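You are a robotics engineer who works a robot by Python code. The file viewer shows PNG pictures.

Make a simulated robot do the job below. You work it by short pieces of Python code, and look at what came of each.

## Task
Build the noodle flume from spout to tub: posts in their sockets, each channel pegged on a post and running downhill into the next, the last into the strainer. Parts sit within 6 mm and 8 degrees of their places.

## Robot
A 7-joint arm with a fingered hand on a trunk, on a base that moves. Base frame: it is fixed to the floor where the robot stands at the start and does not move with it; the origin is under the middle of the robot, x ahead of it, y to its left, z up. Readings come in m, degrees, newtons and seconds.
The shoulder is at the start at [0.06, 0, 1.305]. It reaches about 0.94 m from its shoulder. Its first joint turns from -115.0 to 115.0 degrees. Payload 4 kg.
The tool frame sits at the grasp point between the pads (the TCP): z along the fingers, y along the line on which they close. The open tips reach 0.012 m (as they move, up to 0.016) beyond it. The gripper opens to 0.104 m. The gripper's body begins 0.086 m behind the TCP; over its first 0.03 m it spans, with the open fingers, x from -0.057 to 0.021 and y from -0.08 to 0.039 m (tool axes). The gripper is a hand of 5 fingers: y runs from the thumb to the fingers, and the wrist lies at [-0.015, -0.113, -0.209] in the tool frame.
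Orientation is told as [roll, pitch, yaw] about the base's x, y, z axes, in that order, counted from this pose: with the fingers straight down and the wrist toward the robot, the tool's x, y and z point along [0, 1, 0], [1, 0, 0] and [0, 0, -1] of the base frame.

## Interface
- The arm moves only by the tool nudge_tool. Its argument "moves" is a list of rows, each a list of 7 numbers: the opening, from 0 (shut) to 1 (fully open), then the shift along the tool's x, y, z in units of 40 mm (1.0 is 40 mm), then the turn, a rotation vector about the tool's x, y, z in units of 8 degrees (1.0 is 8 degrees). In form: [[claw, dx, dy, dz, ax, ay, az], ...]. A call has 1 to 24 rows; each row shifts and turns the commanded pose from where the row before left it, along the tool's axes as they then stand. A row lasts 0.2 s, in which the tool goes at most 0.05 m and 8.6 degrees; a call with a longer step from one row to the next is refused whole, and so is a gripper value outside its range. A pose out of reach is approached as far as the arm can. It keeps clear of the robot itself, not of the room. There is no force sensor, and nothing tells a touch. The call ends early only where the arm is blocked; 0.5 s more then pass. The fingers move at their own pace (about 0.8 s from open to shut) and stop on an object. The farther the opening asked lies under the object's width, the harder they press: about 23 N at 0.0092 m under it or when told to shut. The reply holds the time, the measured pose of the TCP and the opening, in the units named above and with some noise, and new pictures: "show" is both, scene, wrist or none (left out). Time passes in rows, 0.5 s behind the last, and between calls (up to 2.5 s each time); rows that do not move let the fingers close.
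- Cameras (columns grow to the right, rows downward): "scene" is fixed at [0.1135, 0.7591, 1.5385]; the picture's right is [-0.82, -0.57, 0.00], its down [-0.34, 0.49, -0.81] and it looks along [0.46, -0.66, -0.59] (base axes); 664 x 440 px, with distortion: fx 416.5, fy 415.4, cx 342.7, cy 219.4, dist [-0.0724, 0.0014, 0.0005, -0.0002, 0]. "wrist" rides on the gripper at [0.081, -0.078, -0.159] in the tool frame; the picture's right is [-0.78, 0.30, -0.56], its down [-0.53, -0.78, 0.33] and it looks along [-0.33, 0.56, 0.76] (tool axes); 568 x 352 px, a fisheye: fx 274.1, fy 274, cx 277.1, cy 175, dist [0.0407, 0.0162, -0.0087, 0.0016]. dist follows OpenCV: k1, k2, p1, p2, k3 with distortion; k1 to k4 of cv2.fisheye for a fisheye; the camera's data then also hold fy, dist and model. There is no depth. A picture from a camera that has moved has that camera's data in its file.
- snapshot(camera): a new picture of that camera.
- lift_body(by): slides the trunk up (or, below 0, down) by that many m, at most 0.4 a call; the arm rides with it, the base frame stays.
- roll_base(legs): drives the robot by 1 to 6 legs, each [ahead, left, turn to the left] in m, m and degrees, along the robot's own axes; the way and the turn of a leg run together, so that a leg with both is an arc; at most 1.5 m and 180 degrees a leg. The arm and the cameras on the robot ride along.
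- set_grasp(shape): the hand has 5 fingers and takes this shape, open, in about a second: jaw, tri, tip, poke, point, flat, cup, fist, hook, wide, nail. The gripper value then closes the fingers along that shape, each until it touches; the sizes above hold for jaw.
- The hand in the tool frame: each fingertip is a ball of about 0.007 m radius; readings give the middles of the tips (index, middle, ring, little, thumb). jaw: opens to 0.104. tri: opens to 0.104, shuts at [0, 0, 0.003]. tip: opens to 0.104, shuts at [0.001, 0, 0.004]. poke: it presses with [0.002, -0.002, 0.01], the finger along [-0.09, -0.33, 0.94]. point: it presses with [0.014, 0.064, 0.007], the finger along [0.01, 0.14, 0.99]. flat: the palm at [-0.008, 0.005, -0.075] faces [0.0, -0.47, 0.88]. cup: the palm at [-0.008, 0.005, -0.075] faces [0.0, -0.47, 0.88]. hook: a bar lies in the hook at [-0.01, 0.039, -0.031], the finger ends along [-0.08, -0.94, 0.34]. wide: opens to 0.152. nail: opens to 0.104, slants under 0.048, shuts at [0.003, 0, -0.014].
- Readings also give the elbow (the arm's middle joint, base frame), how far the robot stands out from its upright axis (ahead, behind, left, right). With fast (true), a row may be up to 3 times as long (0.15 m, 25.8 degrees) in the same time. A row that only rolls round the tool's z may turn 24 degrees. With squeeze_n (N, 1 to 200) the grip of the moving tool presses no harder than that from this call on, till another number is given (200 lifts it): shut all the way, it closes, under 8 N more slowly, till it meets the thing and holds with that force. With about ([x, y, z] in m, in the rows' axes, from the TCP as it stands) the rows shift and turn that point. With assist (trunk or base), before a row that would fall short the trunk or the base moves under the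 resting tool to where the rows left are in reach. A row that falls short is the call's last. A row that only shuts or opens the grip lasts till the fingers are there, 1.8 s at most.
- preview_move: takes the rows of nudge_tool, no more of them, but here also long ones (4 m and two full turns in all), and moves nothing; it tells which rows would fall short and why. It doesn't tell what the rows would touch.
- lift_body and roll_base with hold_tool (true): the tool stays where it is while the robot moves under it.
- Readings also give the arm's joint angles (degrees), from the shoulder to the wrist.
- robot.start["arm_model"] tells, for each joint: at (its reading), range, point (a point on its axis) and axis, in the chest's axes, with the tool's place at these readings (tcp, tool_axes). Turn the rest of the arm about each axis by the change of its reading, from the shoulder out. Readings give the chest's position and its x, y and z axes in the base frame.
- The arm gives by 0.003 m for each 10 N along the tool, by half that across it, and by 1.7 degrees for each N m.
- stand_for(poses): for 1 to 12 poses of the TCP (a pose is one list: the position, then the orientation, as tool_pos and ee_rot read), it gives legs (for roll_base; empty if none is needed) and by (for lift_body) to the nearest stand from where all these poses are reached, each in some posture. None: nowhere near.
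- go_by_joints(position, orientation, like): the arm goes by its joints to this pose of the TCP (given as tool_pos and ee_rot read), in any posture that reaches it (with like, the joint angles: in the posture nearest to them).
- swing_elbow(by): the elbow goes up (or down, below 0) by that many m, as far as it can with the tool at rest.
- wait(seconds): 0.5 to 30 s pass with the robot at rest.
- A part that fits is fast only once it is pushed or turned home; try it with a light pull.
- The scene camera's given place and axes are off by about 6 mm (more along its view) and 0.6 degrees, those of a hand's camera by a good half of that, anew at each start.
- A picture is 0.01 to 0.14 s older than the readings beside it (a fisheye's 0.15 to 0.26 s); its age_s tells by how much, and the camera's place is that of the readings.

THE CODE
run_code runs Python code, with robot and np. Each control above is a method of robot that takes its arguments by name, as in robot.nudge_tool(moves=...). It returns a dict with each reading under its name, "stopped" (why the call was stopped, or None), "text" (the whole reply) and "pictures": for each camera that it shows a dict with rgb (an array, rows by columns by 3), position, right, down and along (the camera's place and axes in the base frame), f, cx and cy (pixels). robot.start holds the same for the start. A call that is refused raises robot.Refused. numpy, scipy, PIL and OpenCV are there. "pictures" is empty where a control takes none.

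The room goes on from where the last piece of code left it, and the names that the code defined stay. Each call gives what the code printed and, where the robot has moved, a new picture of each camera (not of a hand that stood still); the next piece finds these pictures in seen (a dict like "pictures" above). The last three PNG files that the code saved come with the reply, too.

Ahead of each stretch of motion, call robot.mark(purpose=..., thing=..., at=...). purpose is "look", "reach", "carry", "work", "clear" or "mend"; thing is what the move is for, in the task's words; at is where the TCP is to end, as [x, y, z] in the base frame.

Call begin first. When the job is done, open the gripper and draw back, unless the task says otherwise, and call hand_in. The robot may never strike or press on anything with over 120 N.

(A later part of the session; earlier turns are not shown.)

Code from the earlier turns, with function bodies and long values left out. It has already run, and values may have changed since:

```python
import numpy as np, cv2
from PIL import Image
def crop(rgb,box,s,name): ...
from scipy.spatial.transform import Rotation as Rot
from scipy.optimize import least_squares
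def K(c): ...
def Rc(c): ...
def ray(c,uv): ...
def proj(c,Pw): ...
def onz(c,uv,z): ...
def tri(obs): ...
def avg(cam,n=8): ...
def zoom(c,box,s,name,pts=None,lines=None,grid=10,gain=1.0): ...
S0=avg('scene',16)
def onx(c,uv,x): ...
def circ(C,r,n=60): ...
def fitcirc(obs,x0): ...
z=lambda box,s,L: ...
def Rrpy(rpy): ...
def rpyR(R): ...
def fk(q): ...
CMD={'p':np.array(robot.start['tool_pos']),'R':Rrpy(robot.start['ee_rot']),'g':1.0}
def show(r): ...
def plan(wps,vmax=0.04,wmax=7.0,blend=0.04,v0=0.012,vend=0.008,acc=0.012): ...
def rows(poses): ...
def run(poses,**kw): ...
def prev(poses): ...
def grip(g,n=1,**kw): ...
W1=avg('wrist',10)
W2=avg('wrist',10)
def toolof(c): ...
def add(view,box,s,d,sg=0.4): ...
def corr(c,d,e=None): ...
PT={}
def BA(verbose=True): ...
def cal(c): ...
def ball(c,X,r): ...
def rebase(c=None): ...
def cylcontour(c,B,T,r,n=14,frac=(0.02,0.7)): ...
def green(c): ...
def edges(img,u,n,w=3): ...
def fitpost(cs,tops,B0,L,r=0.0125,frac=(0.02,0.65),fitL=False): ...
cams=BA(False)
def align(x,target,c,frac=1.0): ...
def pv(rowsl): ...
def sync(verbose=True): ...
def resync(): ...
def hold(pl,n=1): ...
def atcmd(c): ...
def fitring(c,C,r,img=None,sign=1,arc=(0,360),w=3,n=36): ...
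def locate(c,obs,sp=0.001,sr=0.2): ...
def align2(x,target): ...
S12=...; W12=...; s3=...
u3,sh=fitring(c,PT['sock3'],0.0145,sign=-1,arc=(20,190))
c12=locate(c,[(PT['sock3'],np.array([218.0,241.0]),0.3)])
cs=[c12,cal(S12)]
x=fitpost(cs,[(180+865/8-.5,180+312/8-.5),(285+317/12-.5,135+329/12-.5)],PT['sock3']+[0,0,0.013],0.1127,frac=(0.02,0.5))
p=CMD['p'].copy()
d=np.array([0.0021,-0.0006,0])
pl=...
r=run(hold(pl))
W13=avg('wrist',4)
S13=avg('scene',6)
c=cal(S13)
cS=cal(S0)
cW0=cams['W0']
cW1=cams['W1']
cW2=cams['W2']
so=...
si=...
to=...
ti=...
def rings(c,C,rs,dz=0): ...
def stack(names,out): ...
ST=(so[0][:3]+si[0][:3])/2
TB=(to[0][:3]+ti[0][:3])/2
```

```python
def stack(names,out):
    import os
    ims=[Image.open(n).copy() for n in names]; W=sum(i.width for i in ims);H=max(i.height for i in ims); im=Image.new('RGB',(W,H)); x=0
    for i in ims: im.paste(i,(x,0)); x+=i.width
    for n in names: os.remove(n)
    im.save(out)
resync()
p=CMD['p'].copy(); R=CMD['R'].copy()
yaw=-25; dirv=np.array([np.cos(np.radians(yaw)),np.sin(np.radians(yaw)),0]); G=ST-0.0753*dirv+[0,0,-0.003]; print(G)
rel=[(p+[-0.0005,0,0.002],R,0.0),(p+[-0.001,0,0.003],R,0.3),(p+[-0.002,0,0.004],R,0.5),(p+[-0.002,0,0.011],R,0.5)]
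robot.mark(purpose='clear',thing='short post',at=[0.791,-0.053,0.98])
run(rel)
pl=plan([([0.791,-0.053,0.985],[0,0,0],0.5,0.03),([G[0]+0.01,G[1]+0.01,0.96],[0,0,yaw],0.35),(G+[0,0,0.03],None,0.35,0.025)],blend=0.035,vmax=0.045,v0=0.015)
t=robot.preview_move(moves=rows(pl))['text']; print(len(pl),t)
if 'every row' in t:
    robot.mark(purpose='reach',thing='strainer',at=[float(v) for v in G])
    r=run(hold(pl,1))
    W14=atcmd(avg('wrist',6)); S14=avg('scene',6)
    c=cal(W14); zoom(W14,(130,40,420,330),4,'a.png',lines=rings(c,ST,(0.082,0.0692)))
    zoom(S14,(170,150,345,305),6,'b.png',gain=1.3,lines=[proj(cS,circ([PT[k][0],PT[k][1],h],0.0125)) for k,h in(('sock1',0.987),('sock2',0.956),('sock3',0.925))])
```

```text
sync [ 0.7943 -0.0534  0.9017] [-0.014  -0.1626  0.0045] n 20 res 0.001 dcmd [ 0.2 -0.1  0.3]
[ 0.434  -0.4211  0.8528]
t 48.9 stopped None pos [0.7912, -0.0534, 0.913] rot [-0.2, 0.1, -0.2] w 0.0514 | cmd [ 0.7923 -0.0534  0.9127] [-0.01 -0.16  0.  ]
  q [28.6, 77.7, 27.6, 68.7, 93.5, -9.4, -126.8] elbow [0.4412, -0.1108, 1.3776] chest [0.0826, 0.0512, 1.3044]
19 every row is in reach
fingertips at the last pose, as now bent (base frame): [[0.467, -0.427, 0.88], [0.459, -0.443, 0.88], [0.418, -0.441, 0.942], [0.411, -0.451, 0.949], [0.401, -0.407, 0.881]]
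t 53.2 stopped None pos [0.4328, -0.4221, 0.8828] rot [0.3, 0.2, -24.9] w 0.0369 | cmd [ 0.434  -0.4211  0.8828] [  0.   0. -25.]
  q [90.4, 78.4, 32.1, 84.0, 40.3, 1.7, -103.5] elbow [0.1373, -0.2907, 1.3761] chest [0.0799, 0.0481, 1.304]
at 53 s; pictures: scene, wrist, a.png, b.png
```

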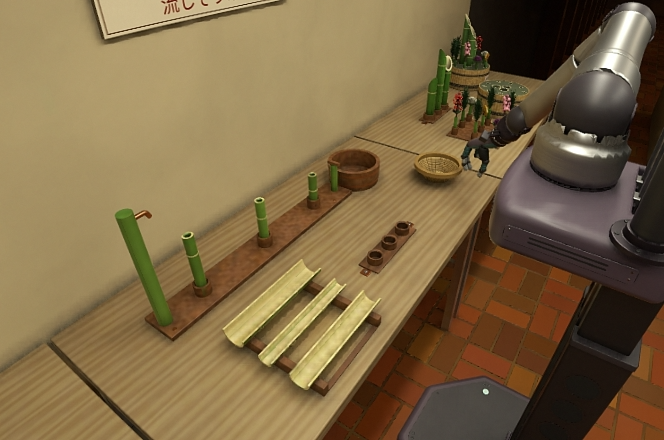

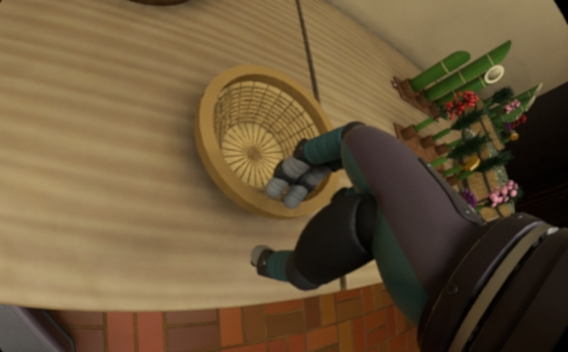

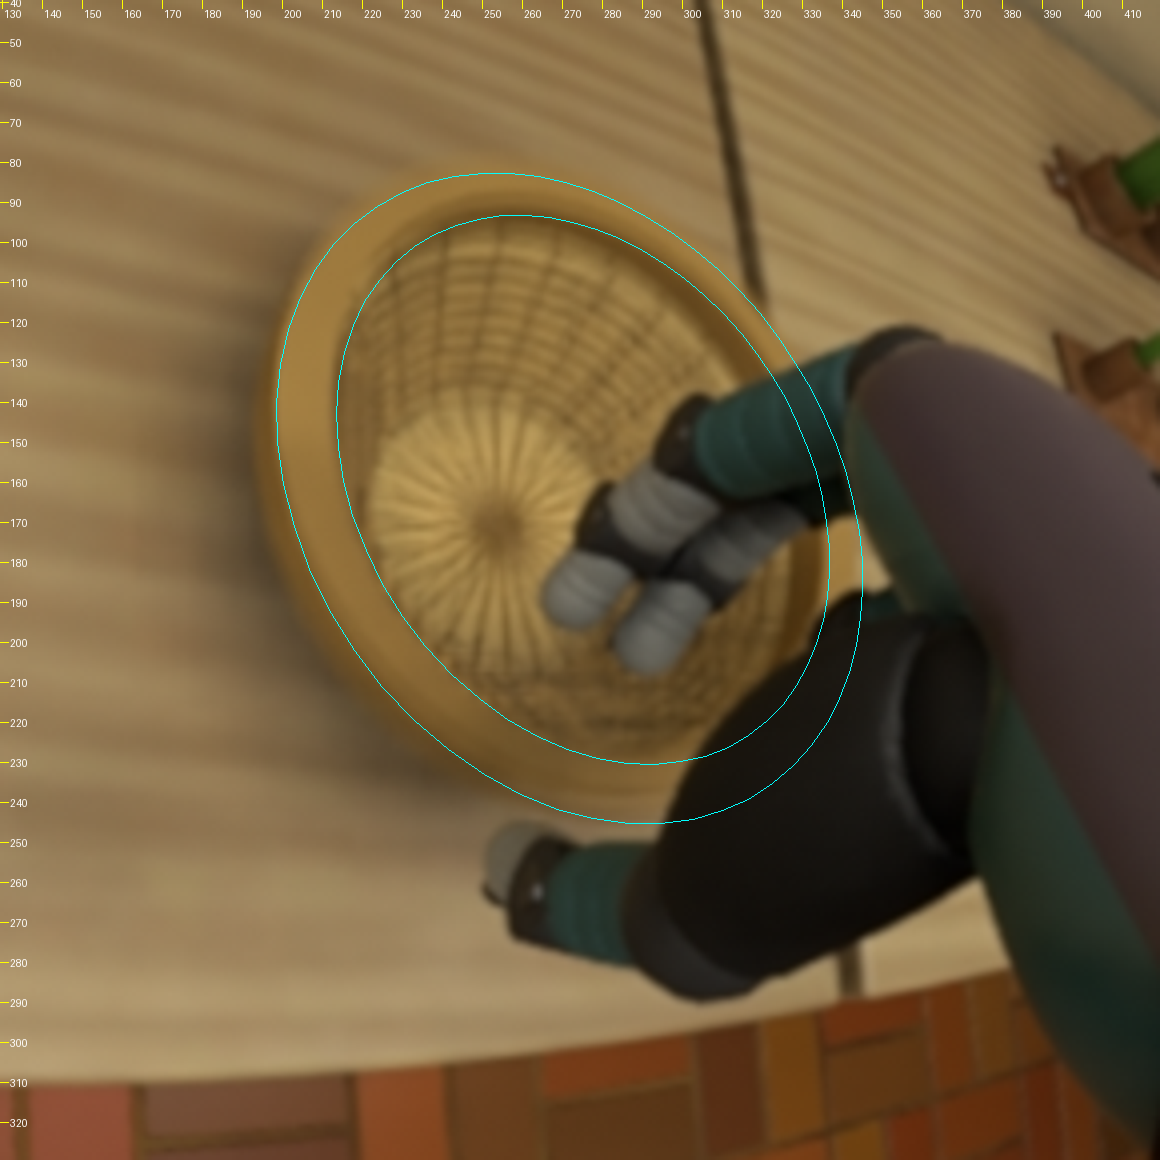

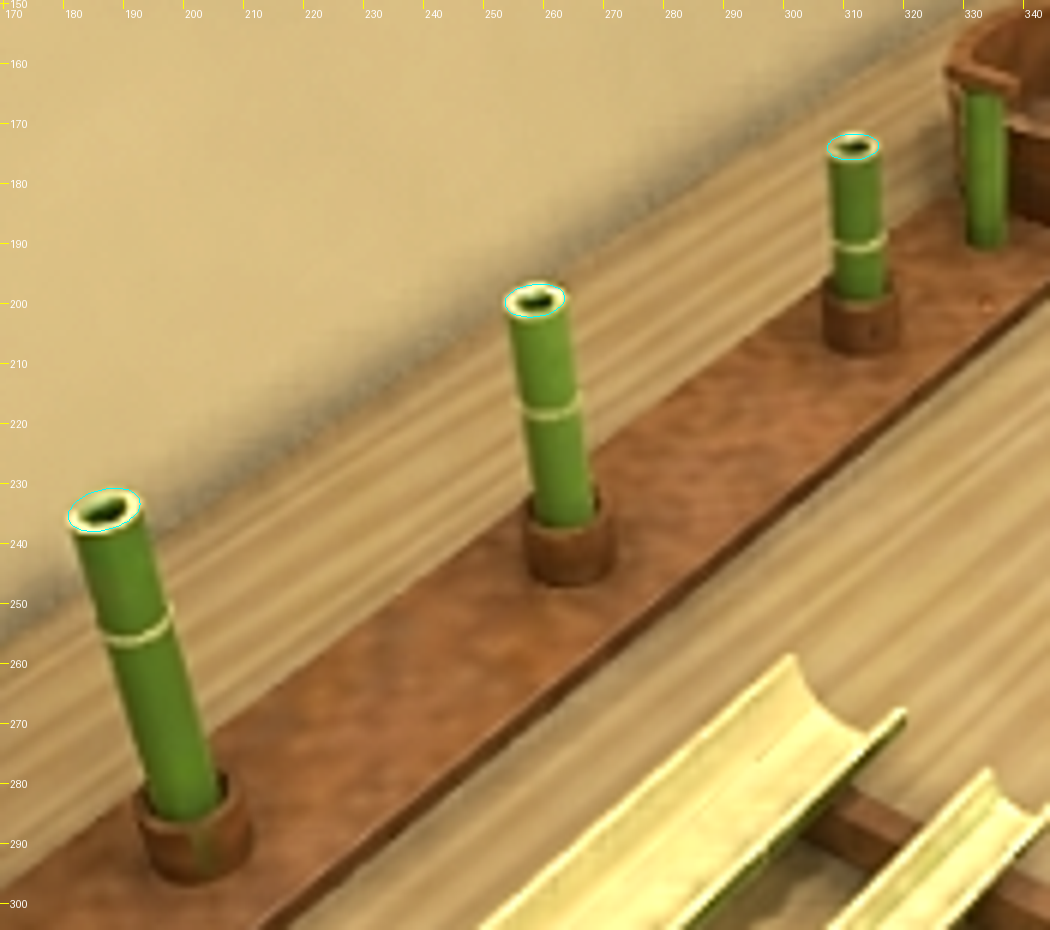

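```python
W15=atcmd(avg('wrist',6)); S15=avg('scene',8)
print(toolof(seen['wrist'])[0],rpyR(toolof(seen['wrist'])[1]))
c=cal(W15); zoom(W15,(170,40,370,240),5,'a.png',lines=rings(c,ST,(0.082,0.0692)))
zoom(S14,(400,130,510,200),6,'/tmp/1.png',lines=rings(cS,ST,(0.082,0.0692)))
zoom(S15,(400,130,510,200),6,'/tmp/2.png',lines=rings(cS,ST,(0.082,0.0692)))
stack(['/tmp/1.png','/tmp/2.png'],'b.png')
d=np.abs(S15['rgb'].astype(float)/S15['rgb'].mean()-S0['rgb'].astype(float)/S0['rgb'].mean()).mean(2)
Image.fromarray(np.clip(d*400,0,255).astype(np.uint8)).resize((1328,880)).save('c.png')
```

```text
[ 0.4329 -0.4223  0.883 ] [  0.0776   0.1161 -24.9055]
at 53 s; pictures: a.png, b.png, c.png
```

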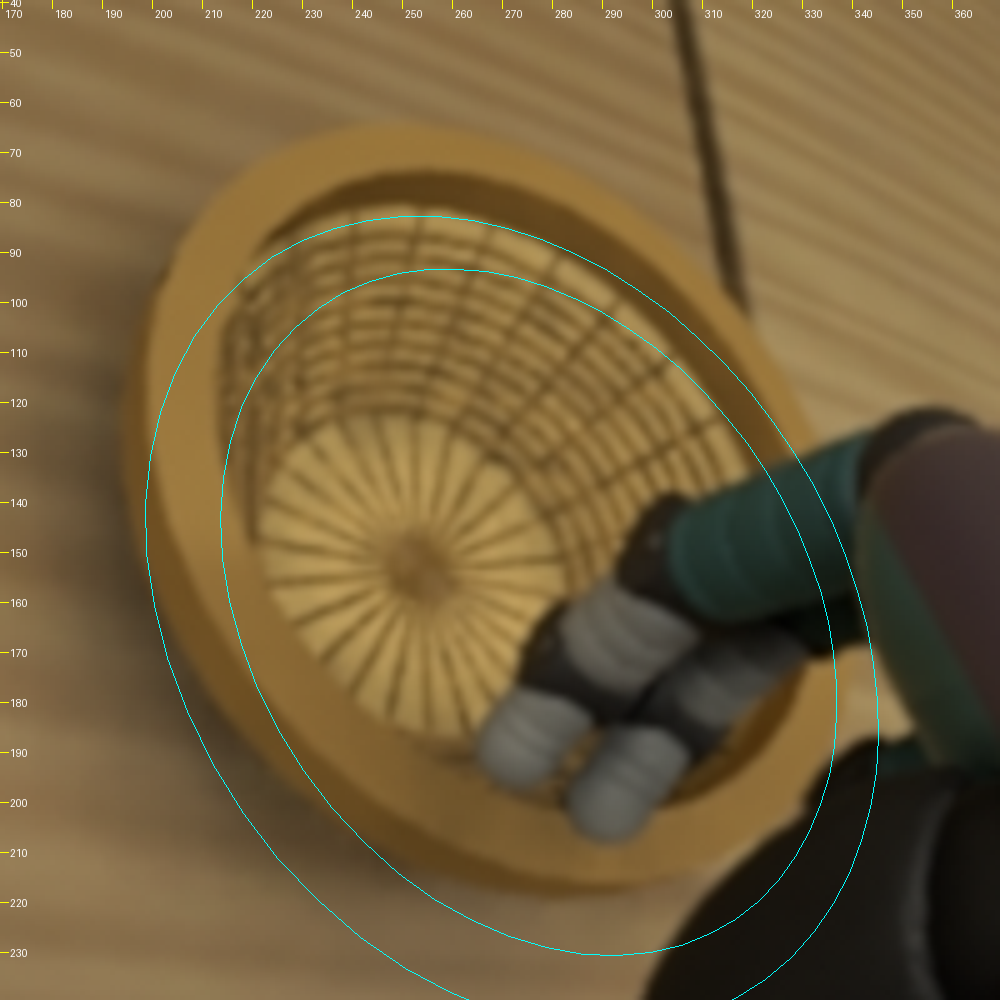

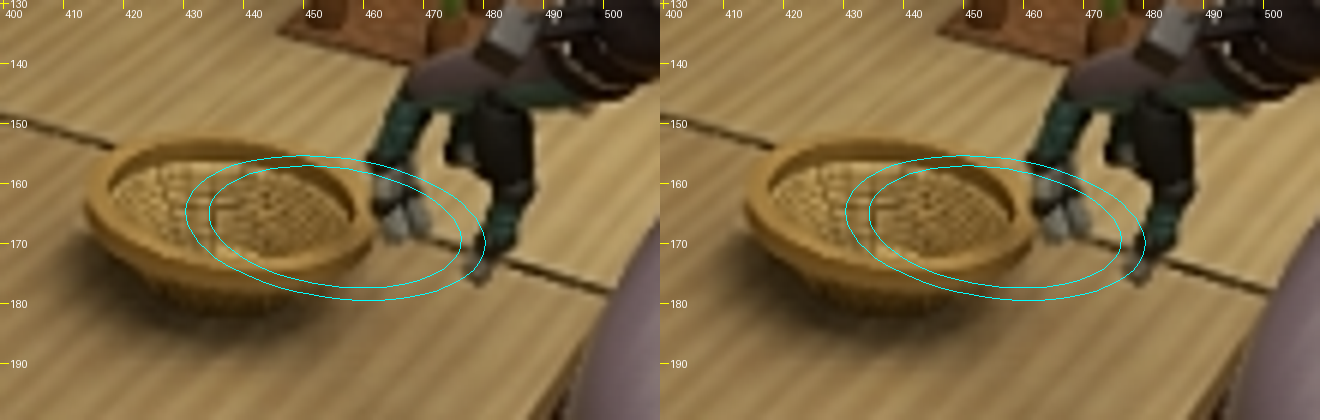

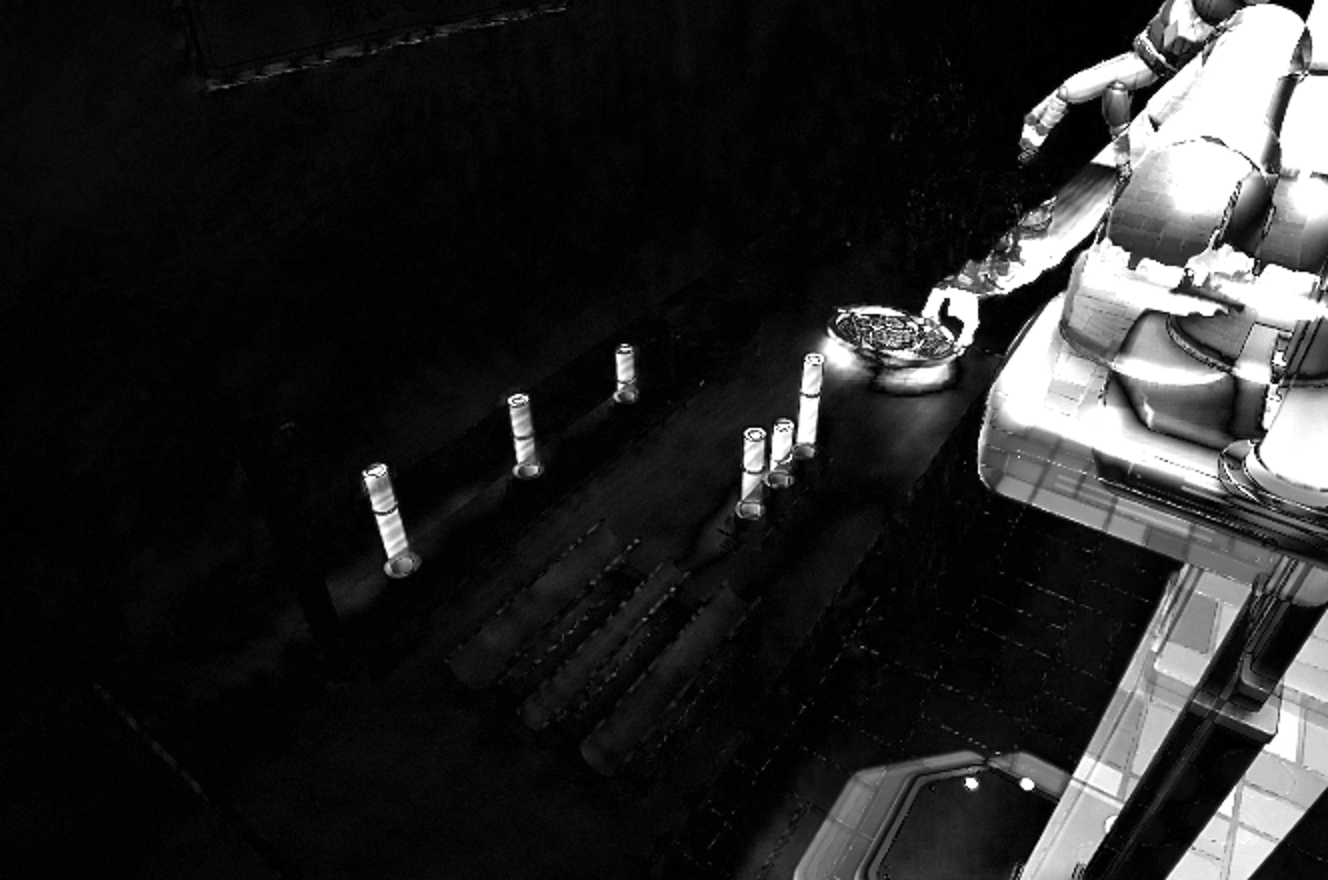

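```python
print(onz(cS,(437,163.5),0.856),onz(cal(W15),(252.8,153),0.803),onz(cal(W14),(253.5,171),0.803))
r=robot.wait(seconds=0.5); show(r)
W16=atcmd(avg('wrist',6)); S16=avg('scene',8)
X=onz(cS,(437,163.5),0.856)
c=cal(W16); zoom(W16,(170,20,370,220),5,'a.png',lines=rings(c,X,(0.082,0.0692)))
zoom(S16,(400,130,510,200),10,'b.png',lines=rings(cS,X,(0.082,0.0692)))
```

```text
[ 0.5623 -0.4393  0.856 ] [ 0.5285 -0.4504  0.803 ] [ 0.5069 -0.4505  0.803 ]
t 53.9 stopped None pos [0.4329, -0.422, 0.8829] rot [0.3, 0.2, -24.9] w 0.0369 | cmd [ 0.434  -0.4211  0.8828] [  0.   0. -25.]
  q [90.4, 78.5, 32.2, 84.1, 40.3, 1.6, -103.5] elbow [0.1373, -0.2907, 1.3761] chest [0.0799, 0.0482, 1.304]
at 54 s; pictures: scene, wrist, a.png, b.png
```

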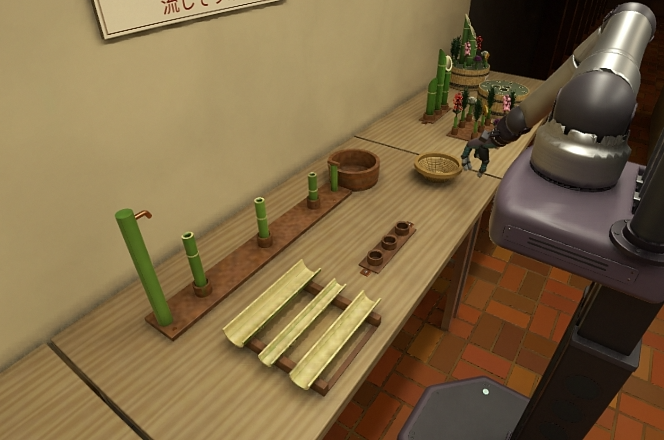

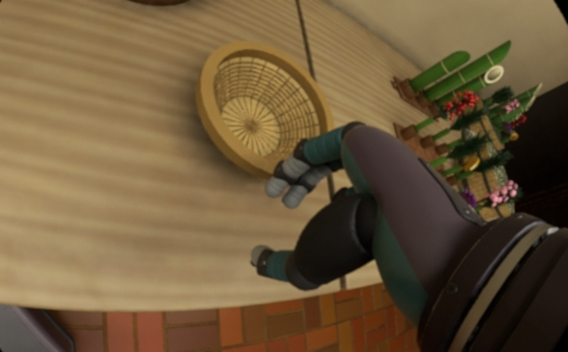

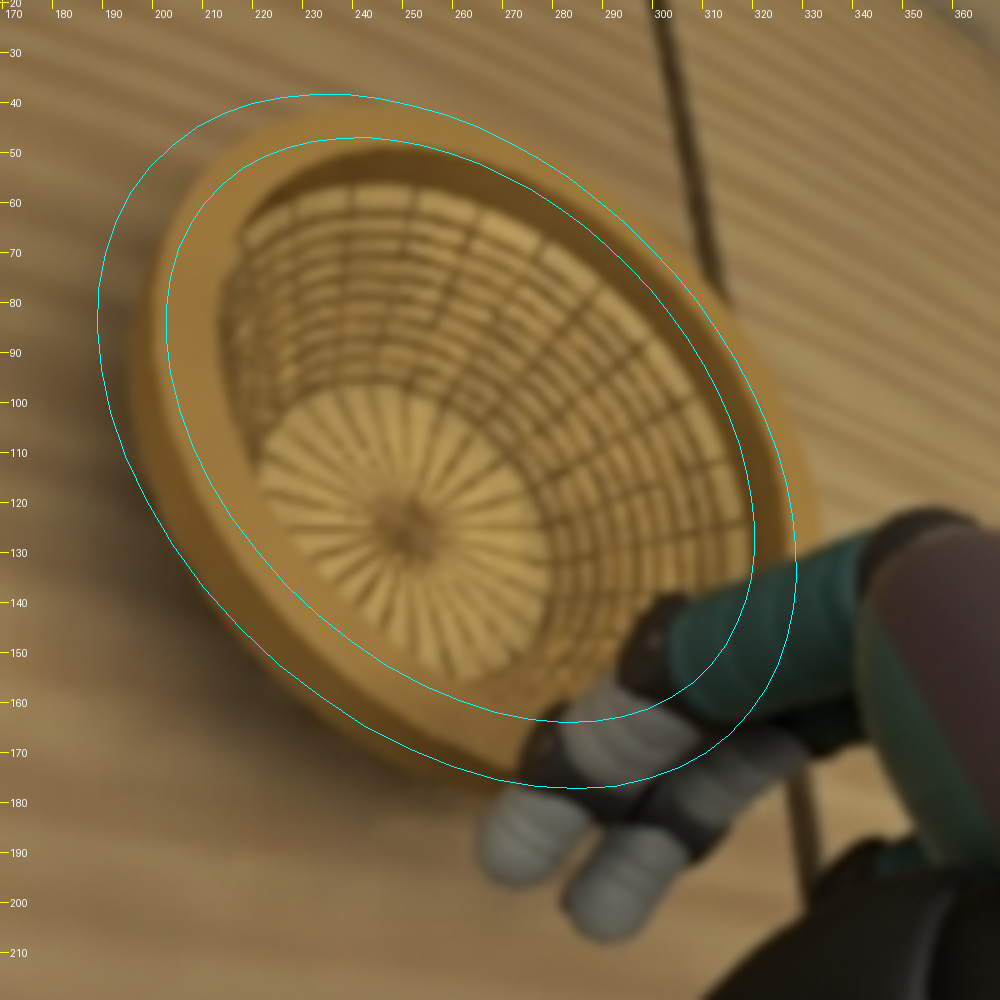

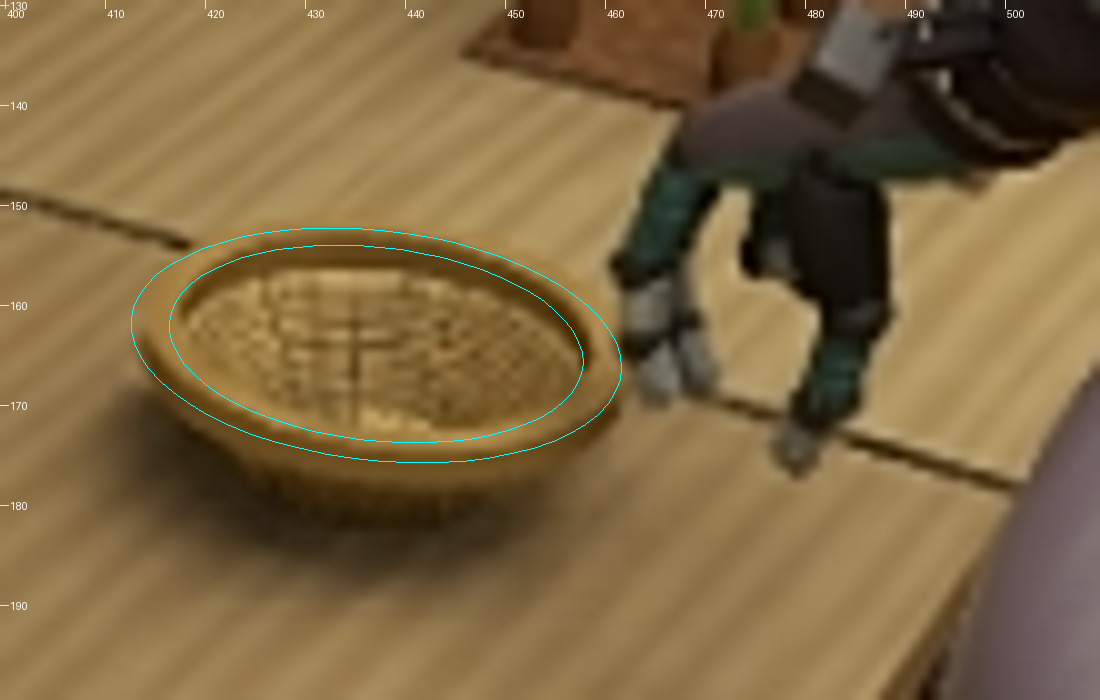

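```python
c=cal(W16)
si2=fitcirc([(cS,z((400,130),10,[(178,305),(250,250),(350,236),(470,258),(560,305),(592,355),(540,415),(430,432),(300,408),(210,360)])),
             (c,z((170,20),5,[(400,149),(500,170),(600,232),(700,332),(765,450),(787,545),(218,320),(240,450),(300,550),(400,645),(290,183)]))],[0.56,-0.45,0.856,0.07])
print(si2, onz(c,(170+403/5-.5,20+534/5-.5),0.803))
ST=si2[0][:3].copy()
zoom(W16,(170,20,370,220),5,'a.png',lines=rings(c,ST,(0.082,0.0692)))
zoom(S16,(400,130,510,200),10,'b.png',lines=rings(cS,ST,(0.082,0.0692)))
```

```text
(array([ 0.5629, -0.4485,  0.8557,  0.0685]), array([ 1.6,  0.2,  0.3, -2.8, -2.1,  0.8,  2.5,  0.9, -2.8, -2.2,  1.4,  1.6, -0.7, -0.5,  0.5,  2. , -0.3,  0.4,  0.1, -0.5, -0.2])) [ 0.5624 -0.4479  0.803 ]
at 54 s; pictures: a.png, b.png
```

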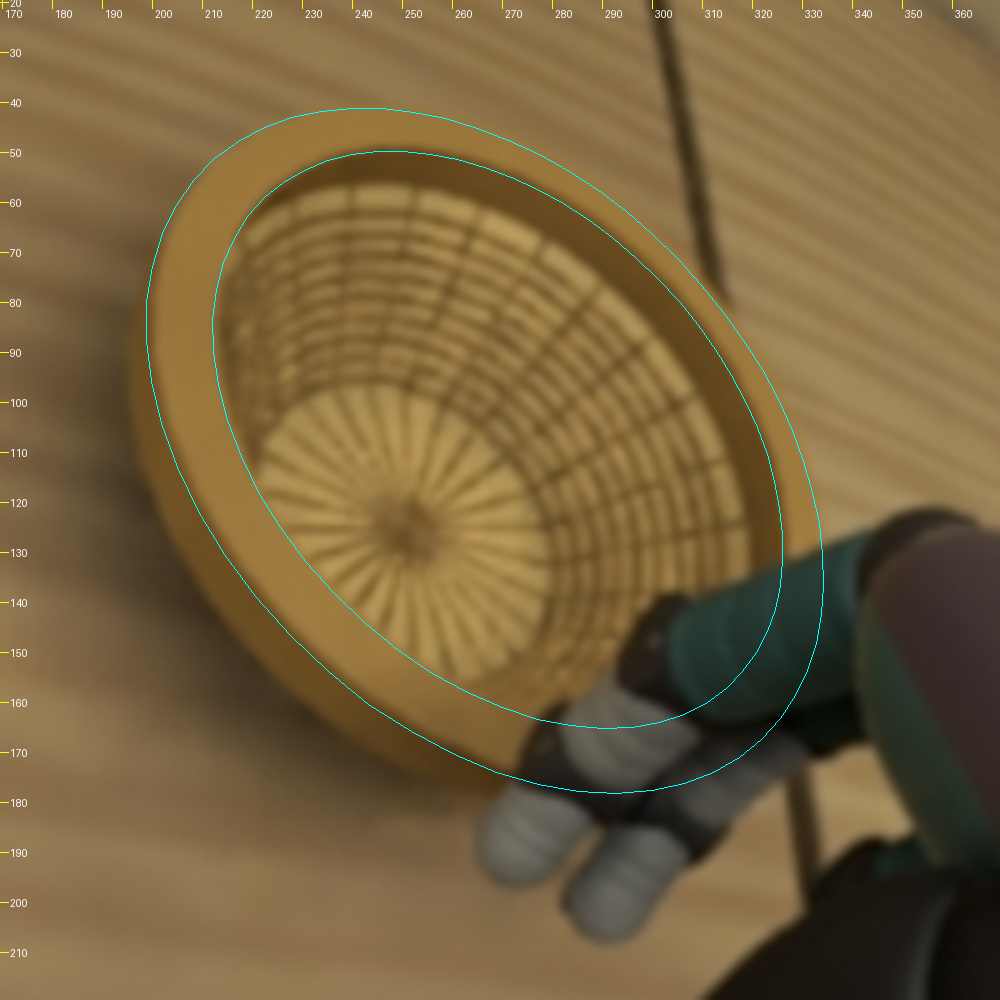

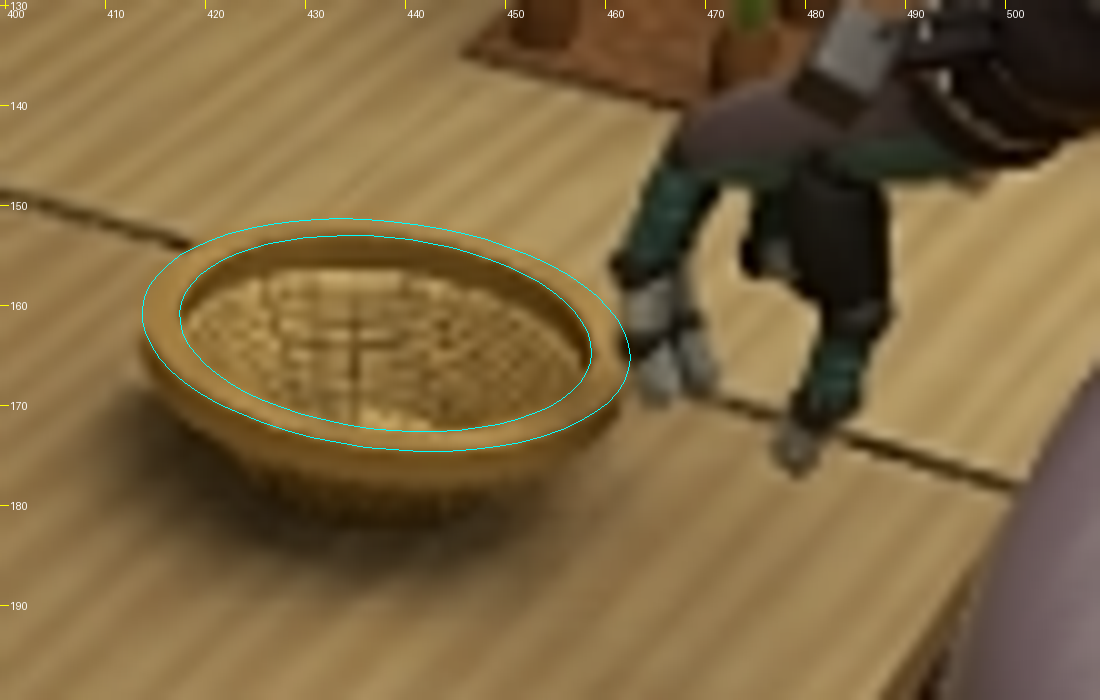

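```python
resync()
G=ST-0.0753*dirv; G[2]=0.8525; print(G)
robot.mark(purpose='reach',thing='strainer',at=[float(v) for v in G])
pl=plan([(G+[0,0,0.032],[0,0,yaw],0.33),(G,None,0.30,0.010)],blend=0.015,vmax=0.025,vend=0.004)
r=run(hold(pl,1)); print(r['fingertips'])
W17=atcmd(avg('wrist',6)); S17=avg('scene',6)
c=cal(W17); zoom(W17,(170,60,380,300),4,'a.png',lines=rings(c,ST,(0.082,0.0692)))
zoom(S17,(400,130,490,195),12,'b.png',lines=rings(cS,ST,(0.082,0.0692)))
```

```text
sync [ 0.4337 -0.421   0.8839] [  0.0036  -0.0171 -25.048 ] n 25 res 0.0008 dcmd [-0.3  0.1  1.1]
[ 0.4946 -0.4166  0.8525]
t 55.7 stopped None pos [0.4938, -0.4174, 0.853] rot [0.3, 0.2, -24.9] w 0.0322 | cmd [ 0.4946 -0.4166  0.8525] [  0.   0. -25.]
  q [81.0, 83.7, 30.6, 75.6, 40.9, 0.4, -99.1] elbow [0.1915, -0.2941, 1.3429] chest [0.0803, 0.0482, 1.304]
[[0.0089, 0.0229, 0.0039], [-0.0098, 0.023, 0.0038], [-0.0252, -0.0068, -0.0558], [-0.0353, -0.0077, -0.062], [-0.0008, -0.0228, 0.0026]]
at 56 s; pictures: scene, wrist, a.png, b.png
```

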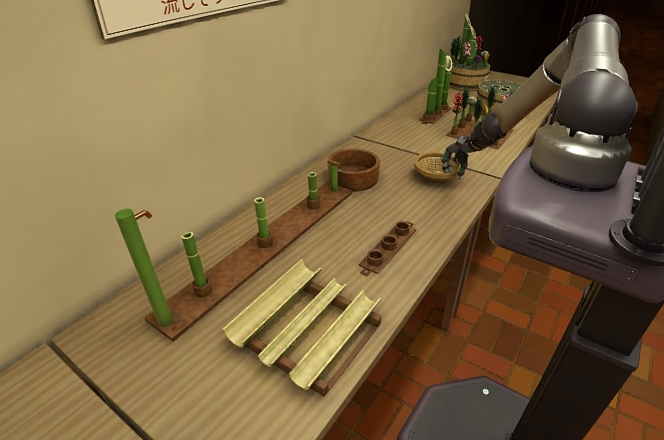

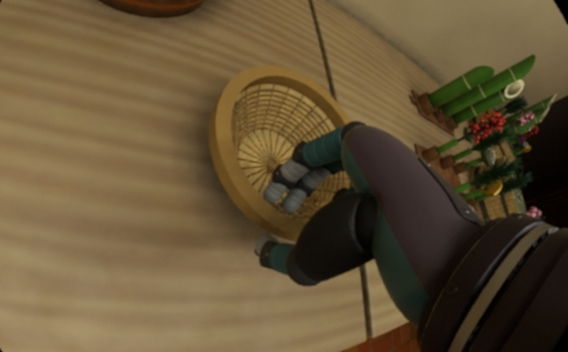

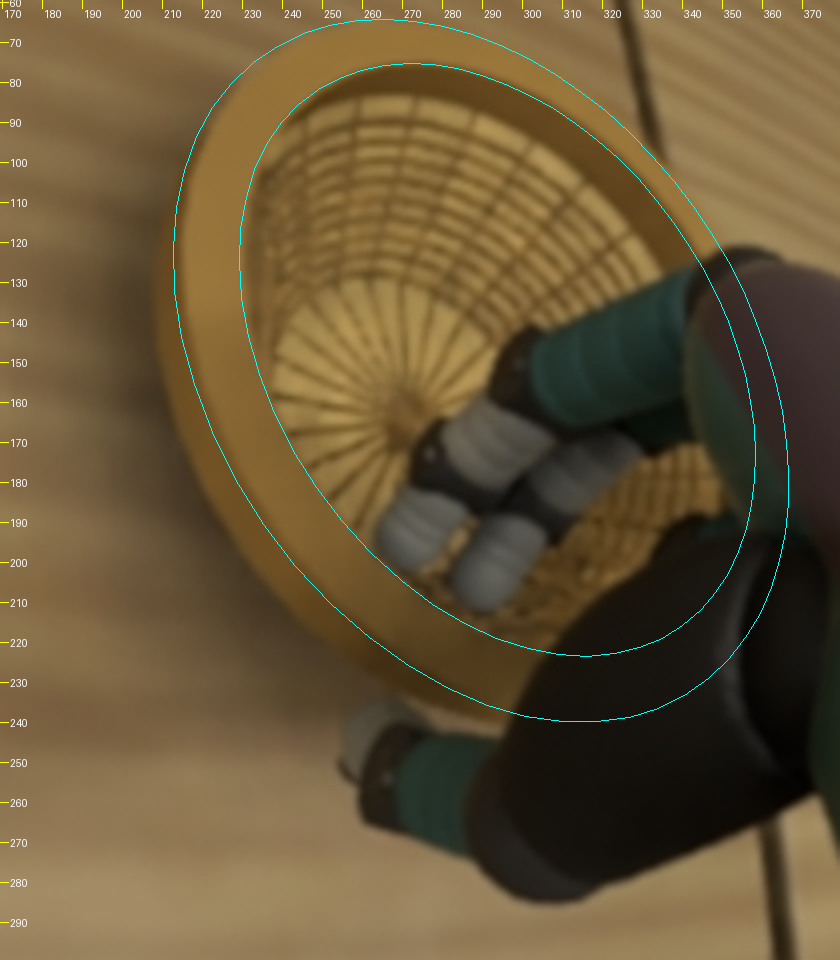

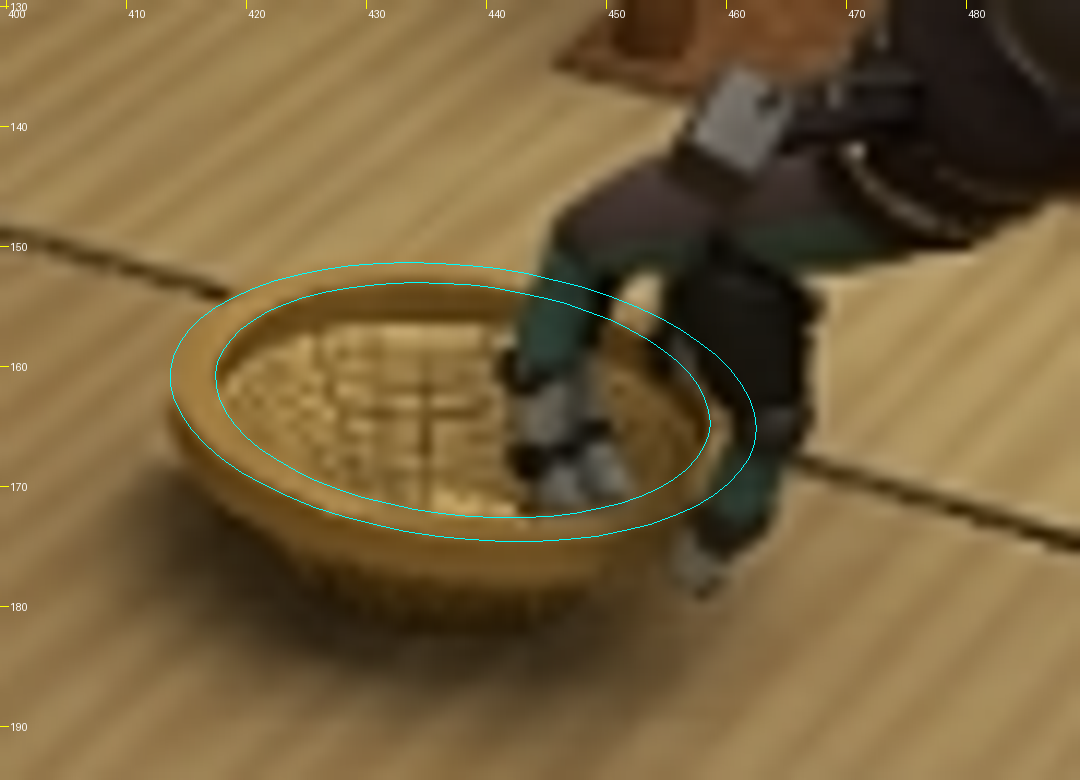

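```python
r=grip(0.0,2); print(r['fingertips'])
robot.mark(purpose='carry',thing='strainer',at=[float(v) for v in TB-0.0753*dirv+[0,0,0.012]])
p=CMD['p'].copy()
r=run(hold(plan([(p+[0,0,0.035],None,None)],vmax=0.012,v0=0.004,vend=0.008),1)); print(r['fingertips'])
W18=atcmd(avg('wrist',6)); S18=avg('scene',6)
X=ST+[0,0,0.035]
c=cal(W18); zoom(W18,(170,50,380,300),4,'a.png',lines=rings(c,X,(0.082,0.0692)))
zoom(S18,(400,125,490,190),12,'b.png',lines=rings(cS,X,(0.082,0.0692)))
```

```text
t 58.1 stopped None pos [0.4939, -0.4175, 0.8533] rot [0.2, 0.1, -24.9] w 0.0029 | cmd [ 0.4946 -0.4166  0.8525] [  0.   0. -25.]
  q [81.2, 83.7, 30.9, 75.7, 40.8, 0.2, -99.2] elbow [0.1932, -0.2915, 1.3435] chest [0.0801, 0.0483, 1.304]
[[0.0083, 0.0056, 0.0034], [-0.0065, 0.0056, 0.003], [-0.0261, -0.0068, -0.063], [-0.0357, -0.0074, -0.0692], [0.0038, -0.0132, 0.003]]
t 59.4 stopped None pos [0.495, -0.4165, 0.8863] rot [0.3, 0.3, -24.9] w 0.0035 | cmd [ 0.4946 -0.4166  0.8875] [  0.   0. -25.]
  q [80.1, 77.9, 28.8, 79.2, 42.1, 1.6, -96.3] elbow [0.1982, -0.2853, 1.378] chest [0.0804, 0.0482, 1.304]
[[0.0087, 0.0048, 0.0042], [-0.0073, 0.0073, 0.0043], [-0.0249, -0.0042, -0.0656], [-0.0378, -0.0065, -0.0711], [0.0029, -0.012, 0.0014]]
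at 59 s; pictures: scene, wrist, a.png, b.png
```

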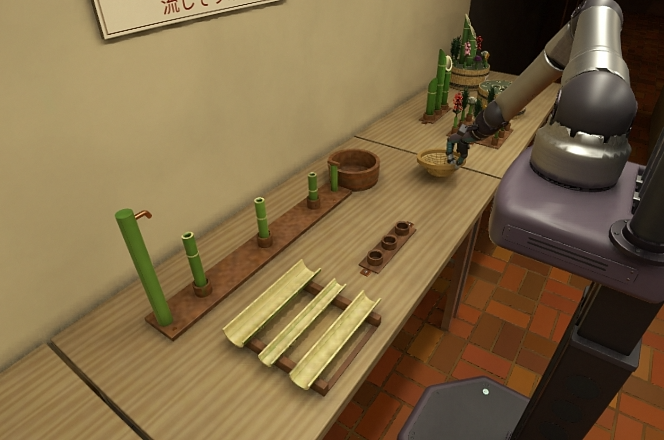

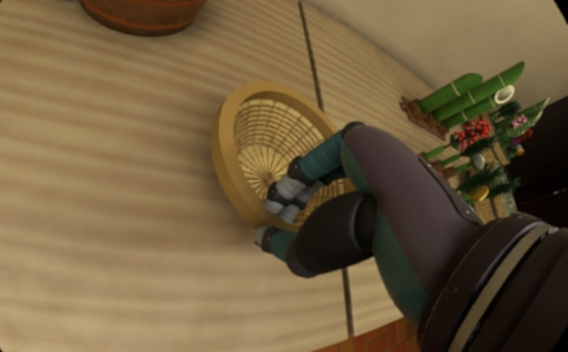

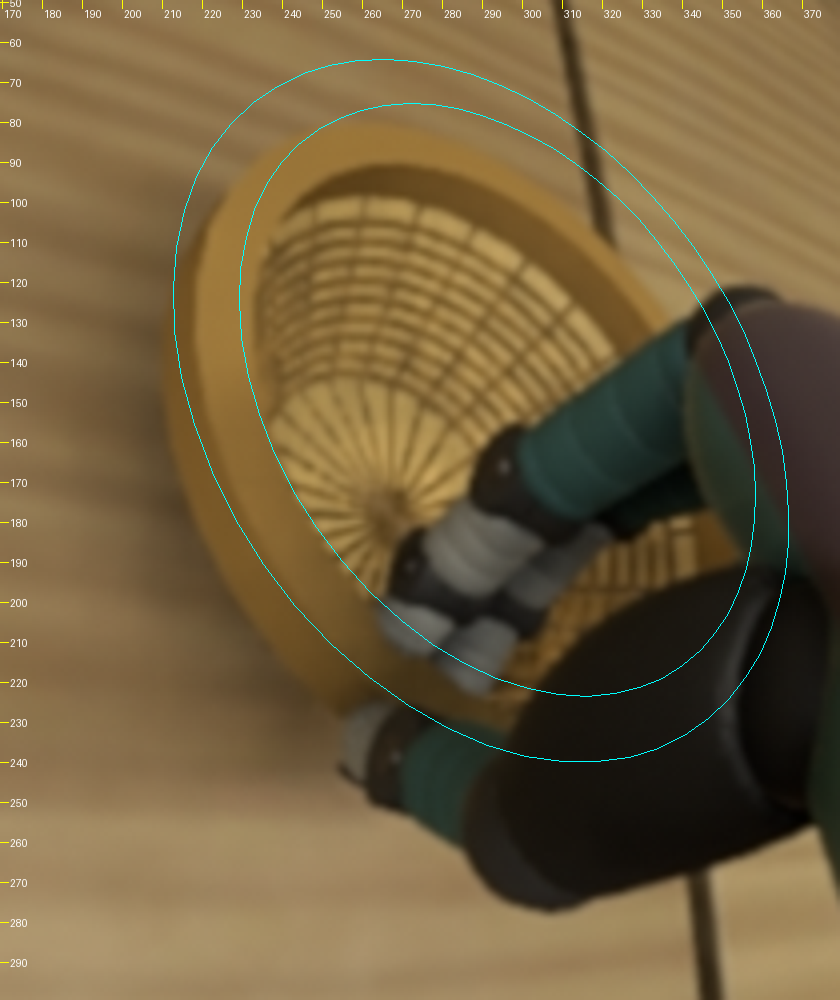

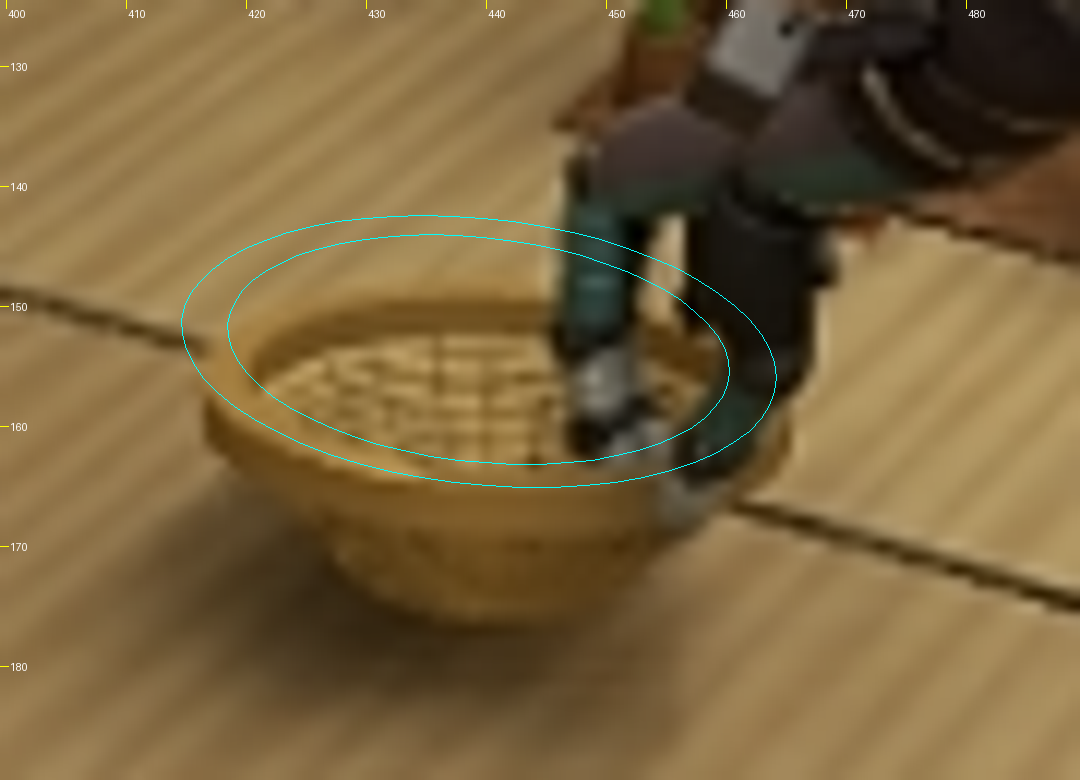

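```python
def tiltfit(obs,x0,r=0.0690):
    def plane(x): n=np.array([x[3],x[4],1.]); return n/np.linalg.norm(n)
    def res(x):
        n=plane(x); a=np.cross([0,1,0],n);a/=np.linalg.norm(a);b=np.cross(n,a); t=np.linspace(0,2*np.pi,720); out=[]
        for c,pts,rr in obs:
            u=proj(c,x[:3]+rr*(np.outer(np.cos(t),a)+np.outer(np.sin(t),b)))
            for q in pts:
                k=np.argmin(((u[:-1]-q)**2).sum(1)); d=u[k+1]-u[k]; d/=np.linalg.norm(d); out.append(d[0]*(q[1]-u[k,1])-d[1]*(q[0]-u[k,0]))
        return out
    rr=least_squares(res,x0,x_scale=[1e-3]*3+[.01,.01],diff_step=1e-4); n=plane(rr.x)
    print('C',rr.x[:3],'normal tilt',np.degrees(rr.x[3:]),'res',np.round(rr.fun,1)); return rr.x[:3],n
def tring(c,C,n,r,dz=0):
    a=np.cross([0,1,0],n);a/=np.linalg.norm(a);b=np.cross(n,a); t=np.linspace(0,2*np.pi,80); return proj(c,C+n*dz+r*(np.outer(np.cos(t),a)+np.outer(np.sin(t),b)))
c=cal(W18)
C,n=tiltfit([(c,z((170,50),4,[(300,195),(390,163),(480,185),(570,255),(640,335),(252,330),(275,470),(330,565)]),0.069),
             (cS,z((400,125),12,[(252,365),(320,317),(450,299),(540,303),(300,425),(400,455),(500,467)]),0.069),
             (c,z((170,50),4,[(195,300),(215,430),(280,580),(350,665),(215,200)]),0.082)],np.r_[ST+[0,0,0.022],0.15,-0.05])
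zoom(W18,(170,50,380,300),4,'a.png',lines=[tring(c,C,n,r_) for r_ in(0.082,0.069)])
zoom(S18,(400,125,490,190),12,'b.png',lines=[tring(cS,C,n,r_) for r_ in(0.082,0.069)]+[tring(cS,C,n,0.038,-0.055)])
print('in tool',CMD['R'].T@(C-CMD['p']),CMD['R'].T@n)
```

```text
C [ 0.5582 -0.4533  0.8775] normal tilt [ 4.4922 -6.414 ] res [-0.1 -0.1  0.5 -0.6  0.2  0.2  2.2  1.4 -0.4  0.   0.4  0.6 -0.1 -0.3 -0.4 -0.8 -1.5 -0.5 -1.1  0.5]
in tool [-0.0064  0.0731  0.01  ] [-0.0677  0.1173 -0.9908]
at 59 s; pictures: a.png, b.png
```

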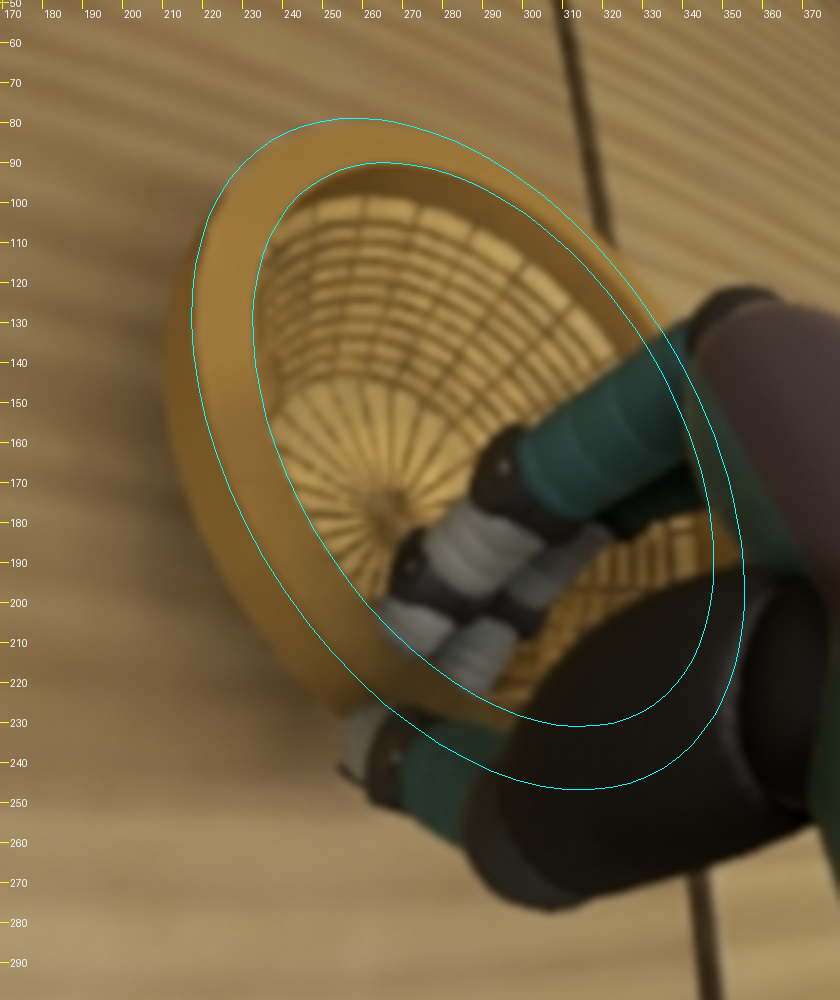

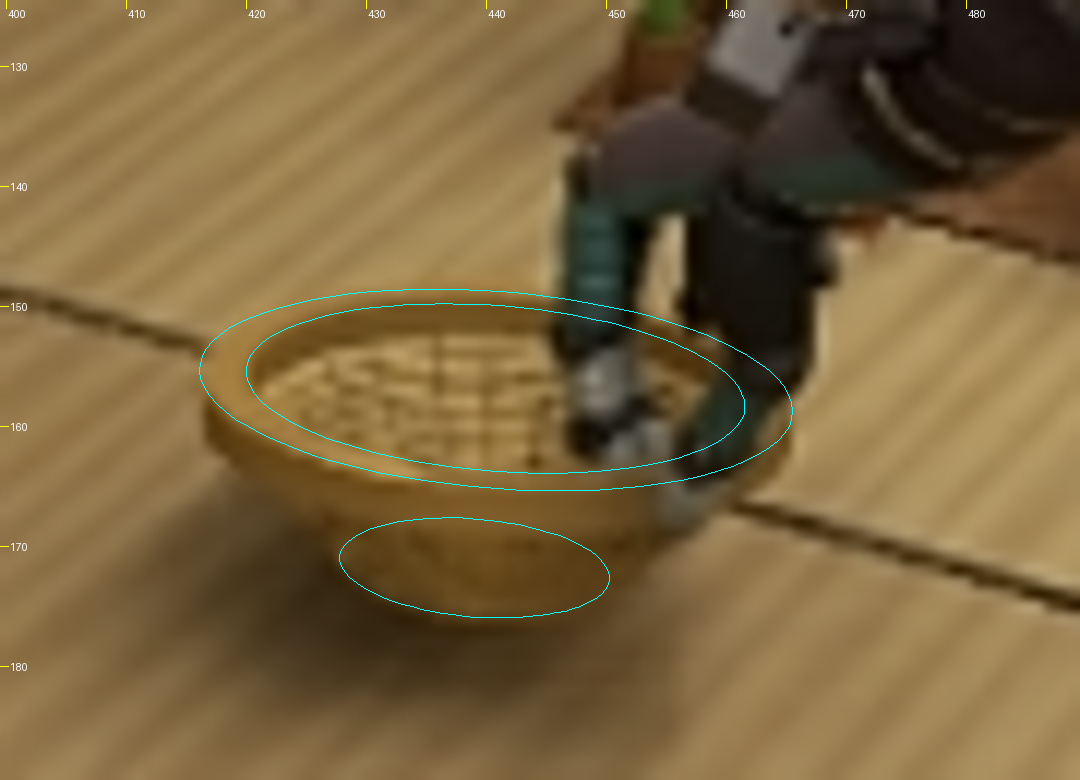

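```python
Ct=CMD['R'].T@(C-CMD['p']); nt=CMD['R'].T@n
Q=Rot.from_rotvec(np.cross(n,[0,0,1.])).as_matrix(); Rl=Q@CMD['R']; print(rpyR(Rl))
at=lambda X:np.array(X)-Rl@Ct
pl=plan([(at([C[0]+0.01,C[1]+0.008,0.965]),Rl,None,0.025),(at([TB[0],TB[1],0.965]),None,None),(at([TB[0],TB[1],0.925]),None,None,0.015)],blend=0.03,vmax=0.035,v0=0.008,acc=0.008,vend=0.005)
prev(pl)
r=run(hold(pl,1)); print(r['fingertips'])
W19=atcmd(avg('wrist',6)); S19=avg('scene',6)
C=CMD['p']+CMD['R']@Ct; n=CMD['R']@nt
c=cal(W19); zoom(W19,(170,50,380,300),4,'a.png',lines=[tring(c,C,n,r_) for r_ in(0.082,0.069)]+rings(c,TB,(0.0878,)))
zoom(S19,(315,120,400,195),12,'b.png',lines=[tring(cS,C,n,r_) for r_ in(0.082,0.069)])
```

```text
[ -3.8964  -6.7144 -24.7713]
16 rows: every row is in reach
fingertips at the last pose, as now bent (base frame): [[0.739, -0.235, 0.921], [0.734, -0.249, 0.922], [0.711, -0.253, 0.992], [0.703, -0.262, 0.997], [0.721, -0.232, 0.922]]
t 63.8 stopped None pos [0.7286, -0.24, 0.9257] rot [-4.0, -6.3, -24.7] w 0.0052 | cmd [ 0.7298 -0.2395  0.9259] [ -3.9   -6.71 -24.77]
  q [55.7, 83.9, 47.4, 76.4, 46.9, -30.5, -94.7] elbow [0.3358, -0.2386, 1.3421] chest [0.0823, 0.0494, 1.305]
[[0.0065, 0.0069, 0.0036], [-0.01, 0.0076, 0.0033], [-0.0249, -0.0042, -0.0656], [-0.0378, -0.0065, -0.0711], [-0.0005, -0.0123, 0.002]]
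at 64 s; pictures: scene, wrist, a.png, b.png
```

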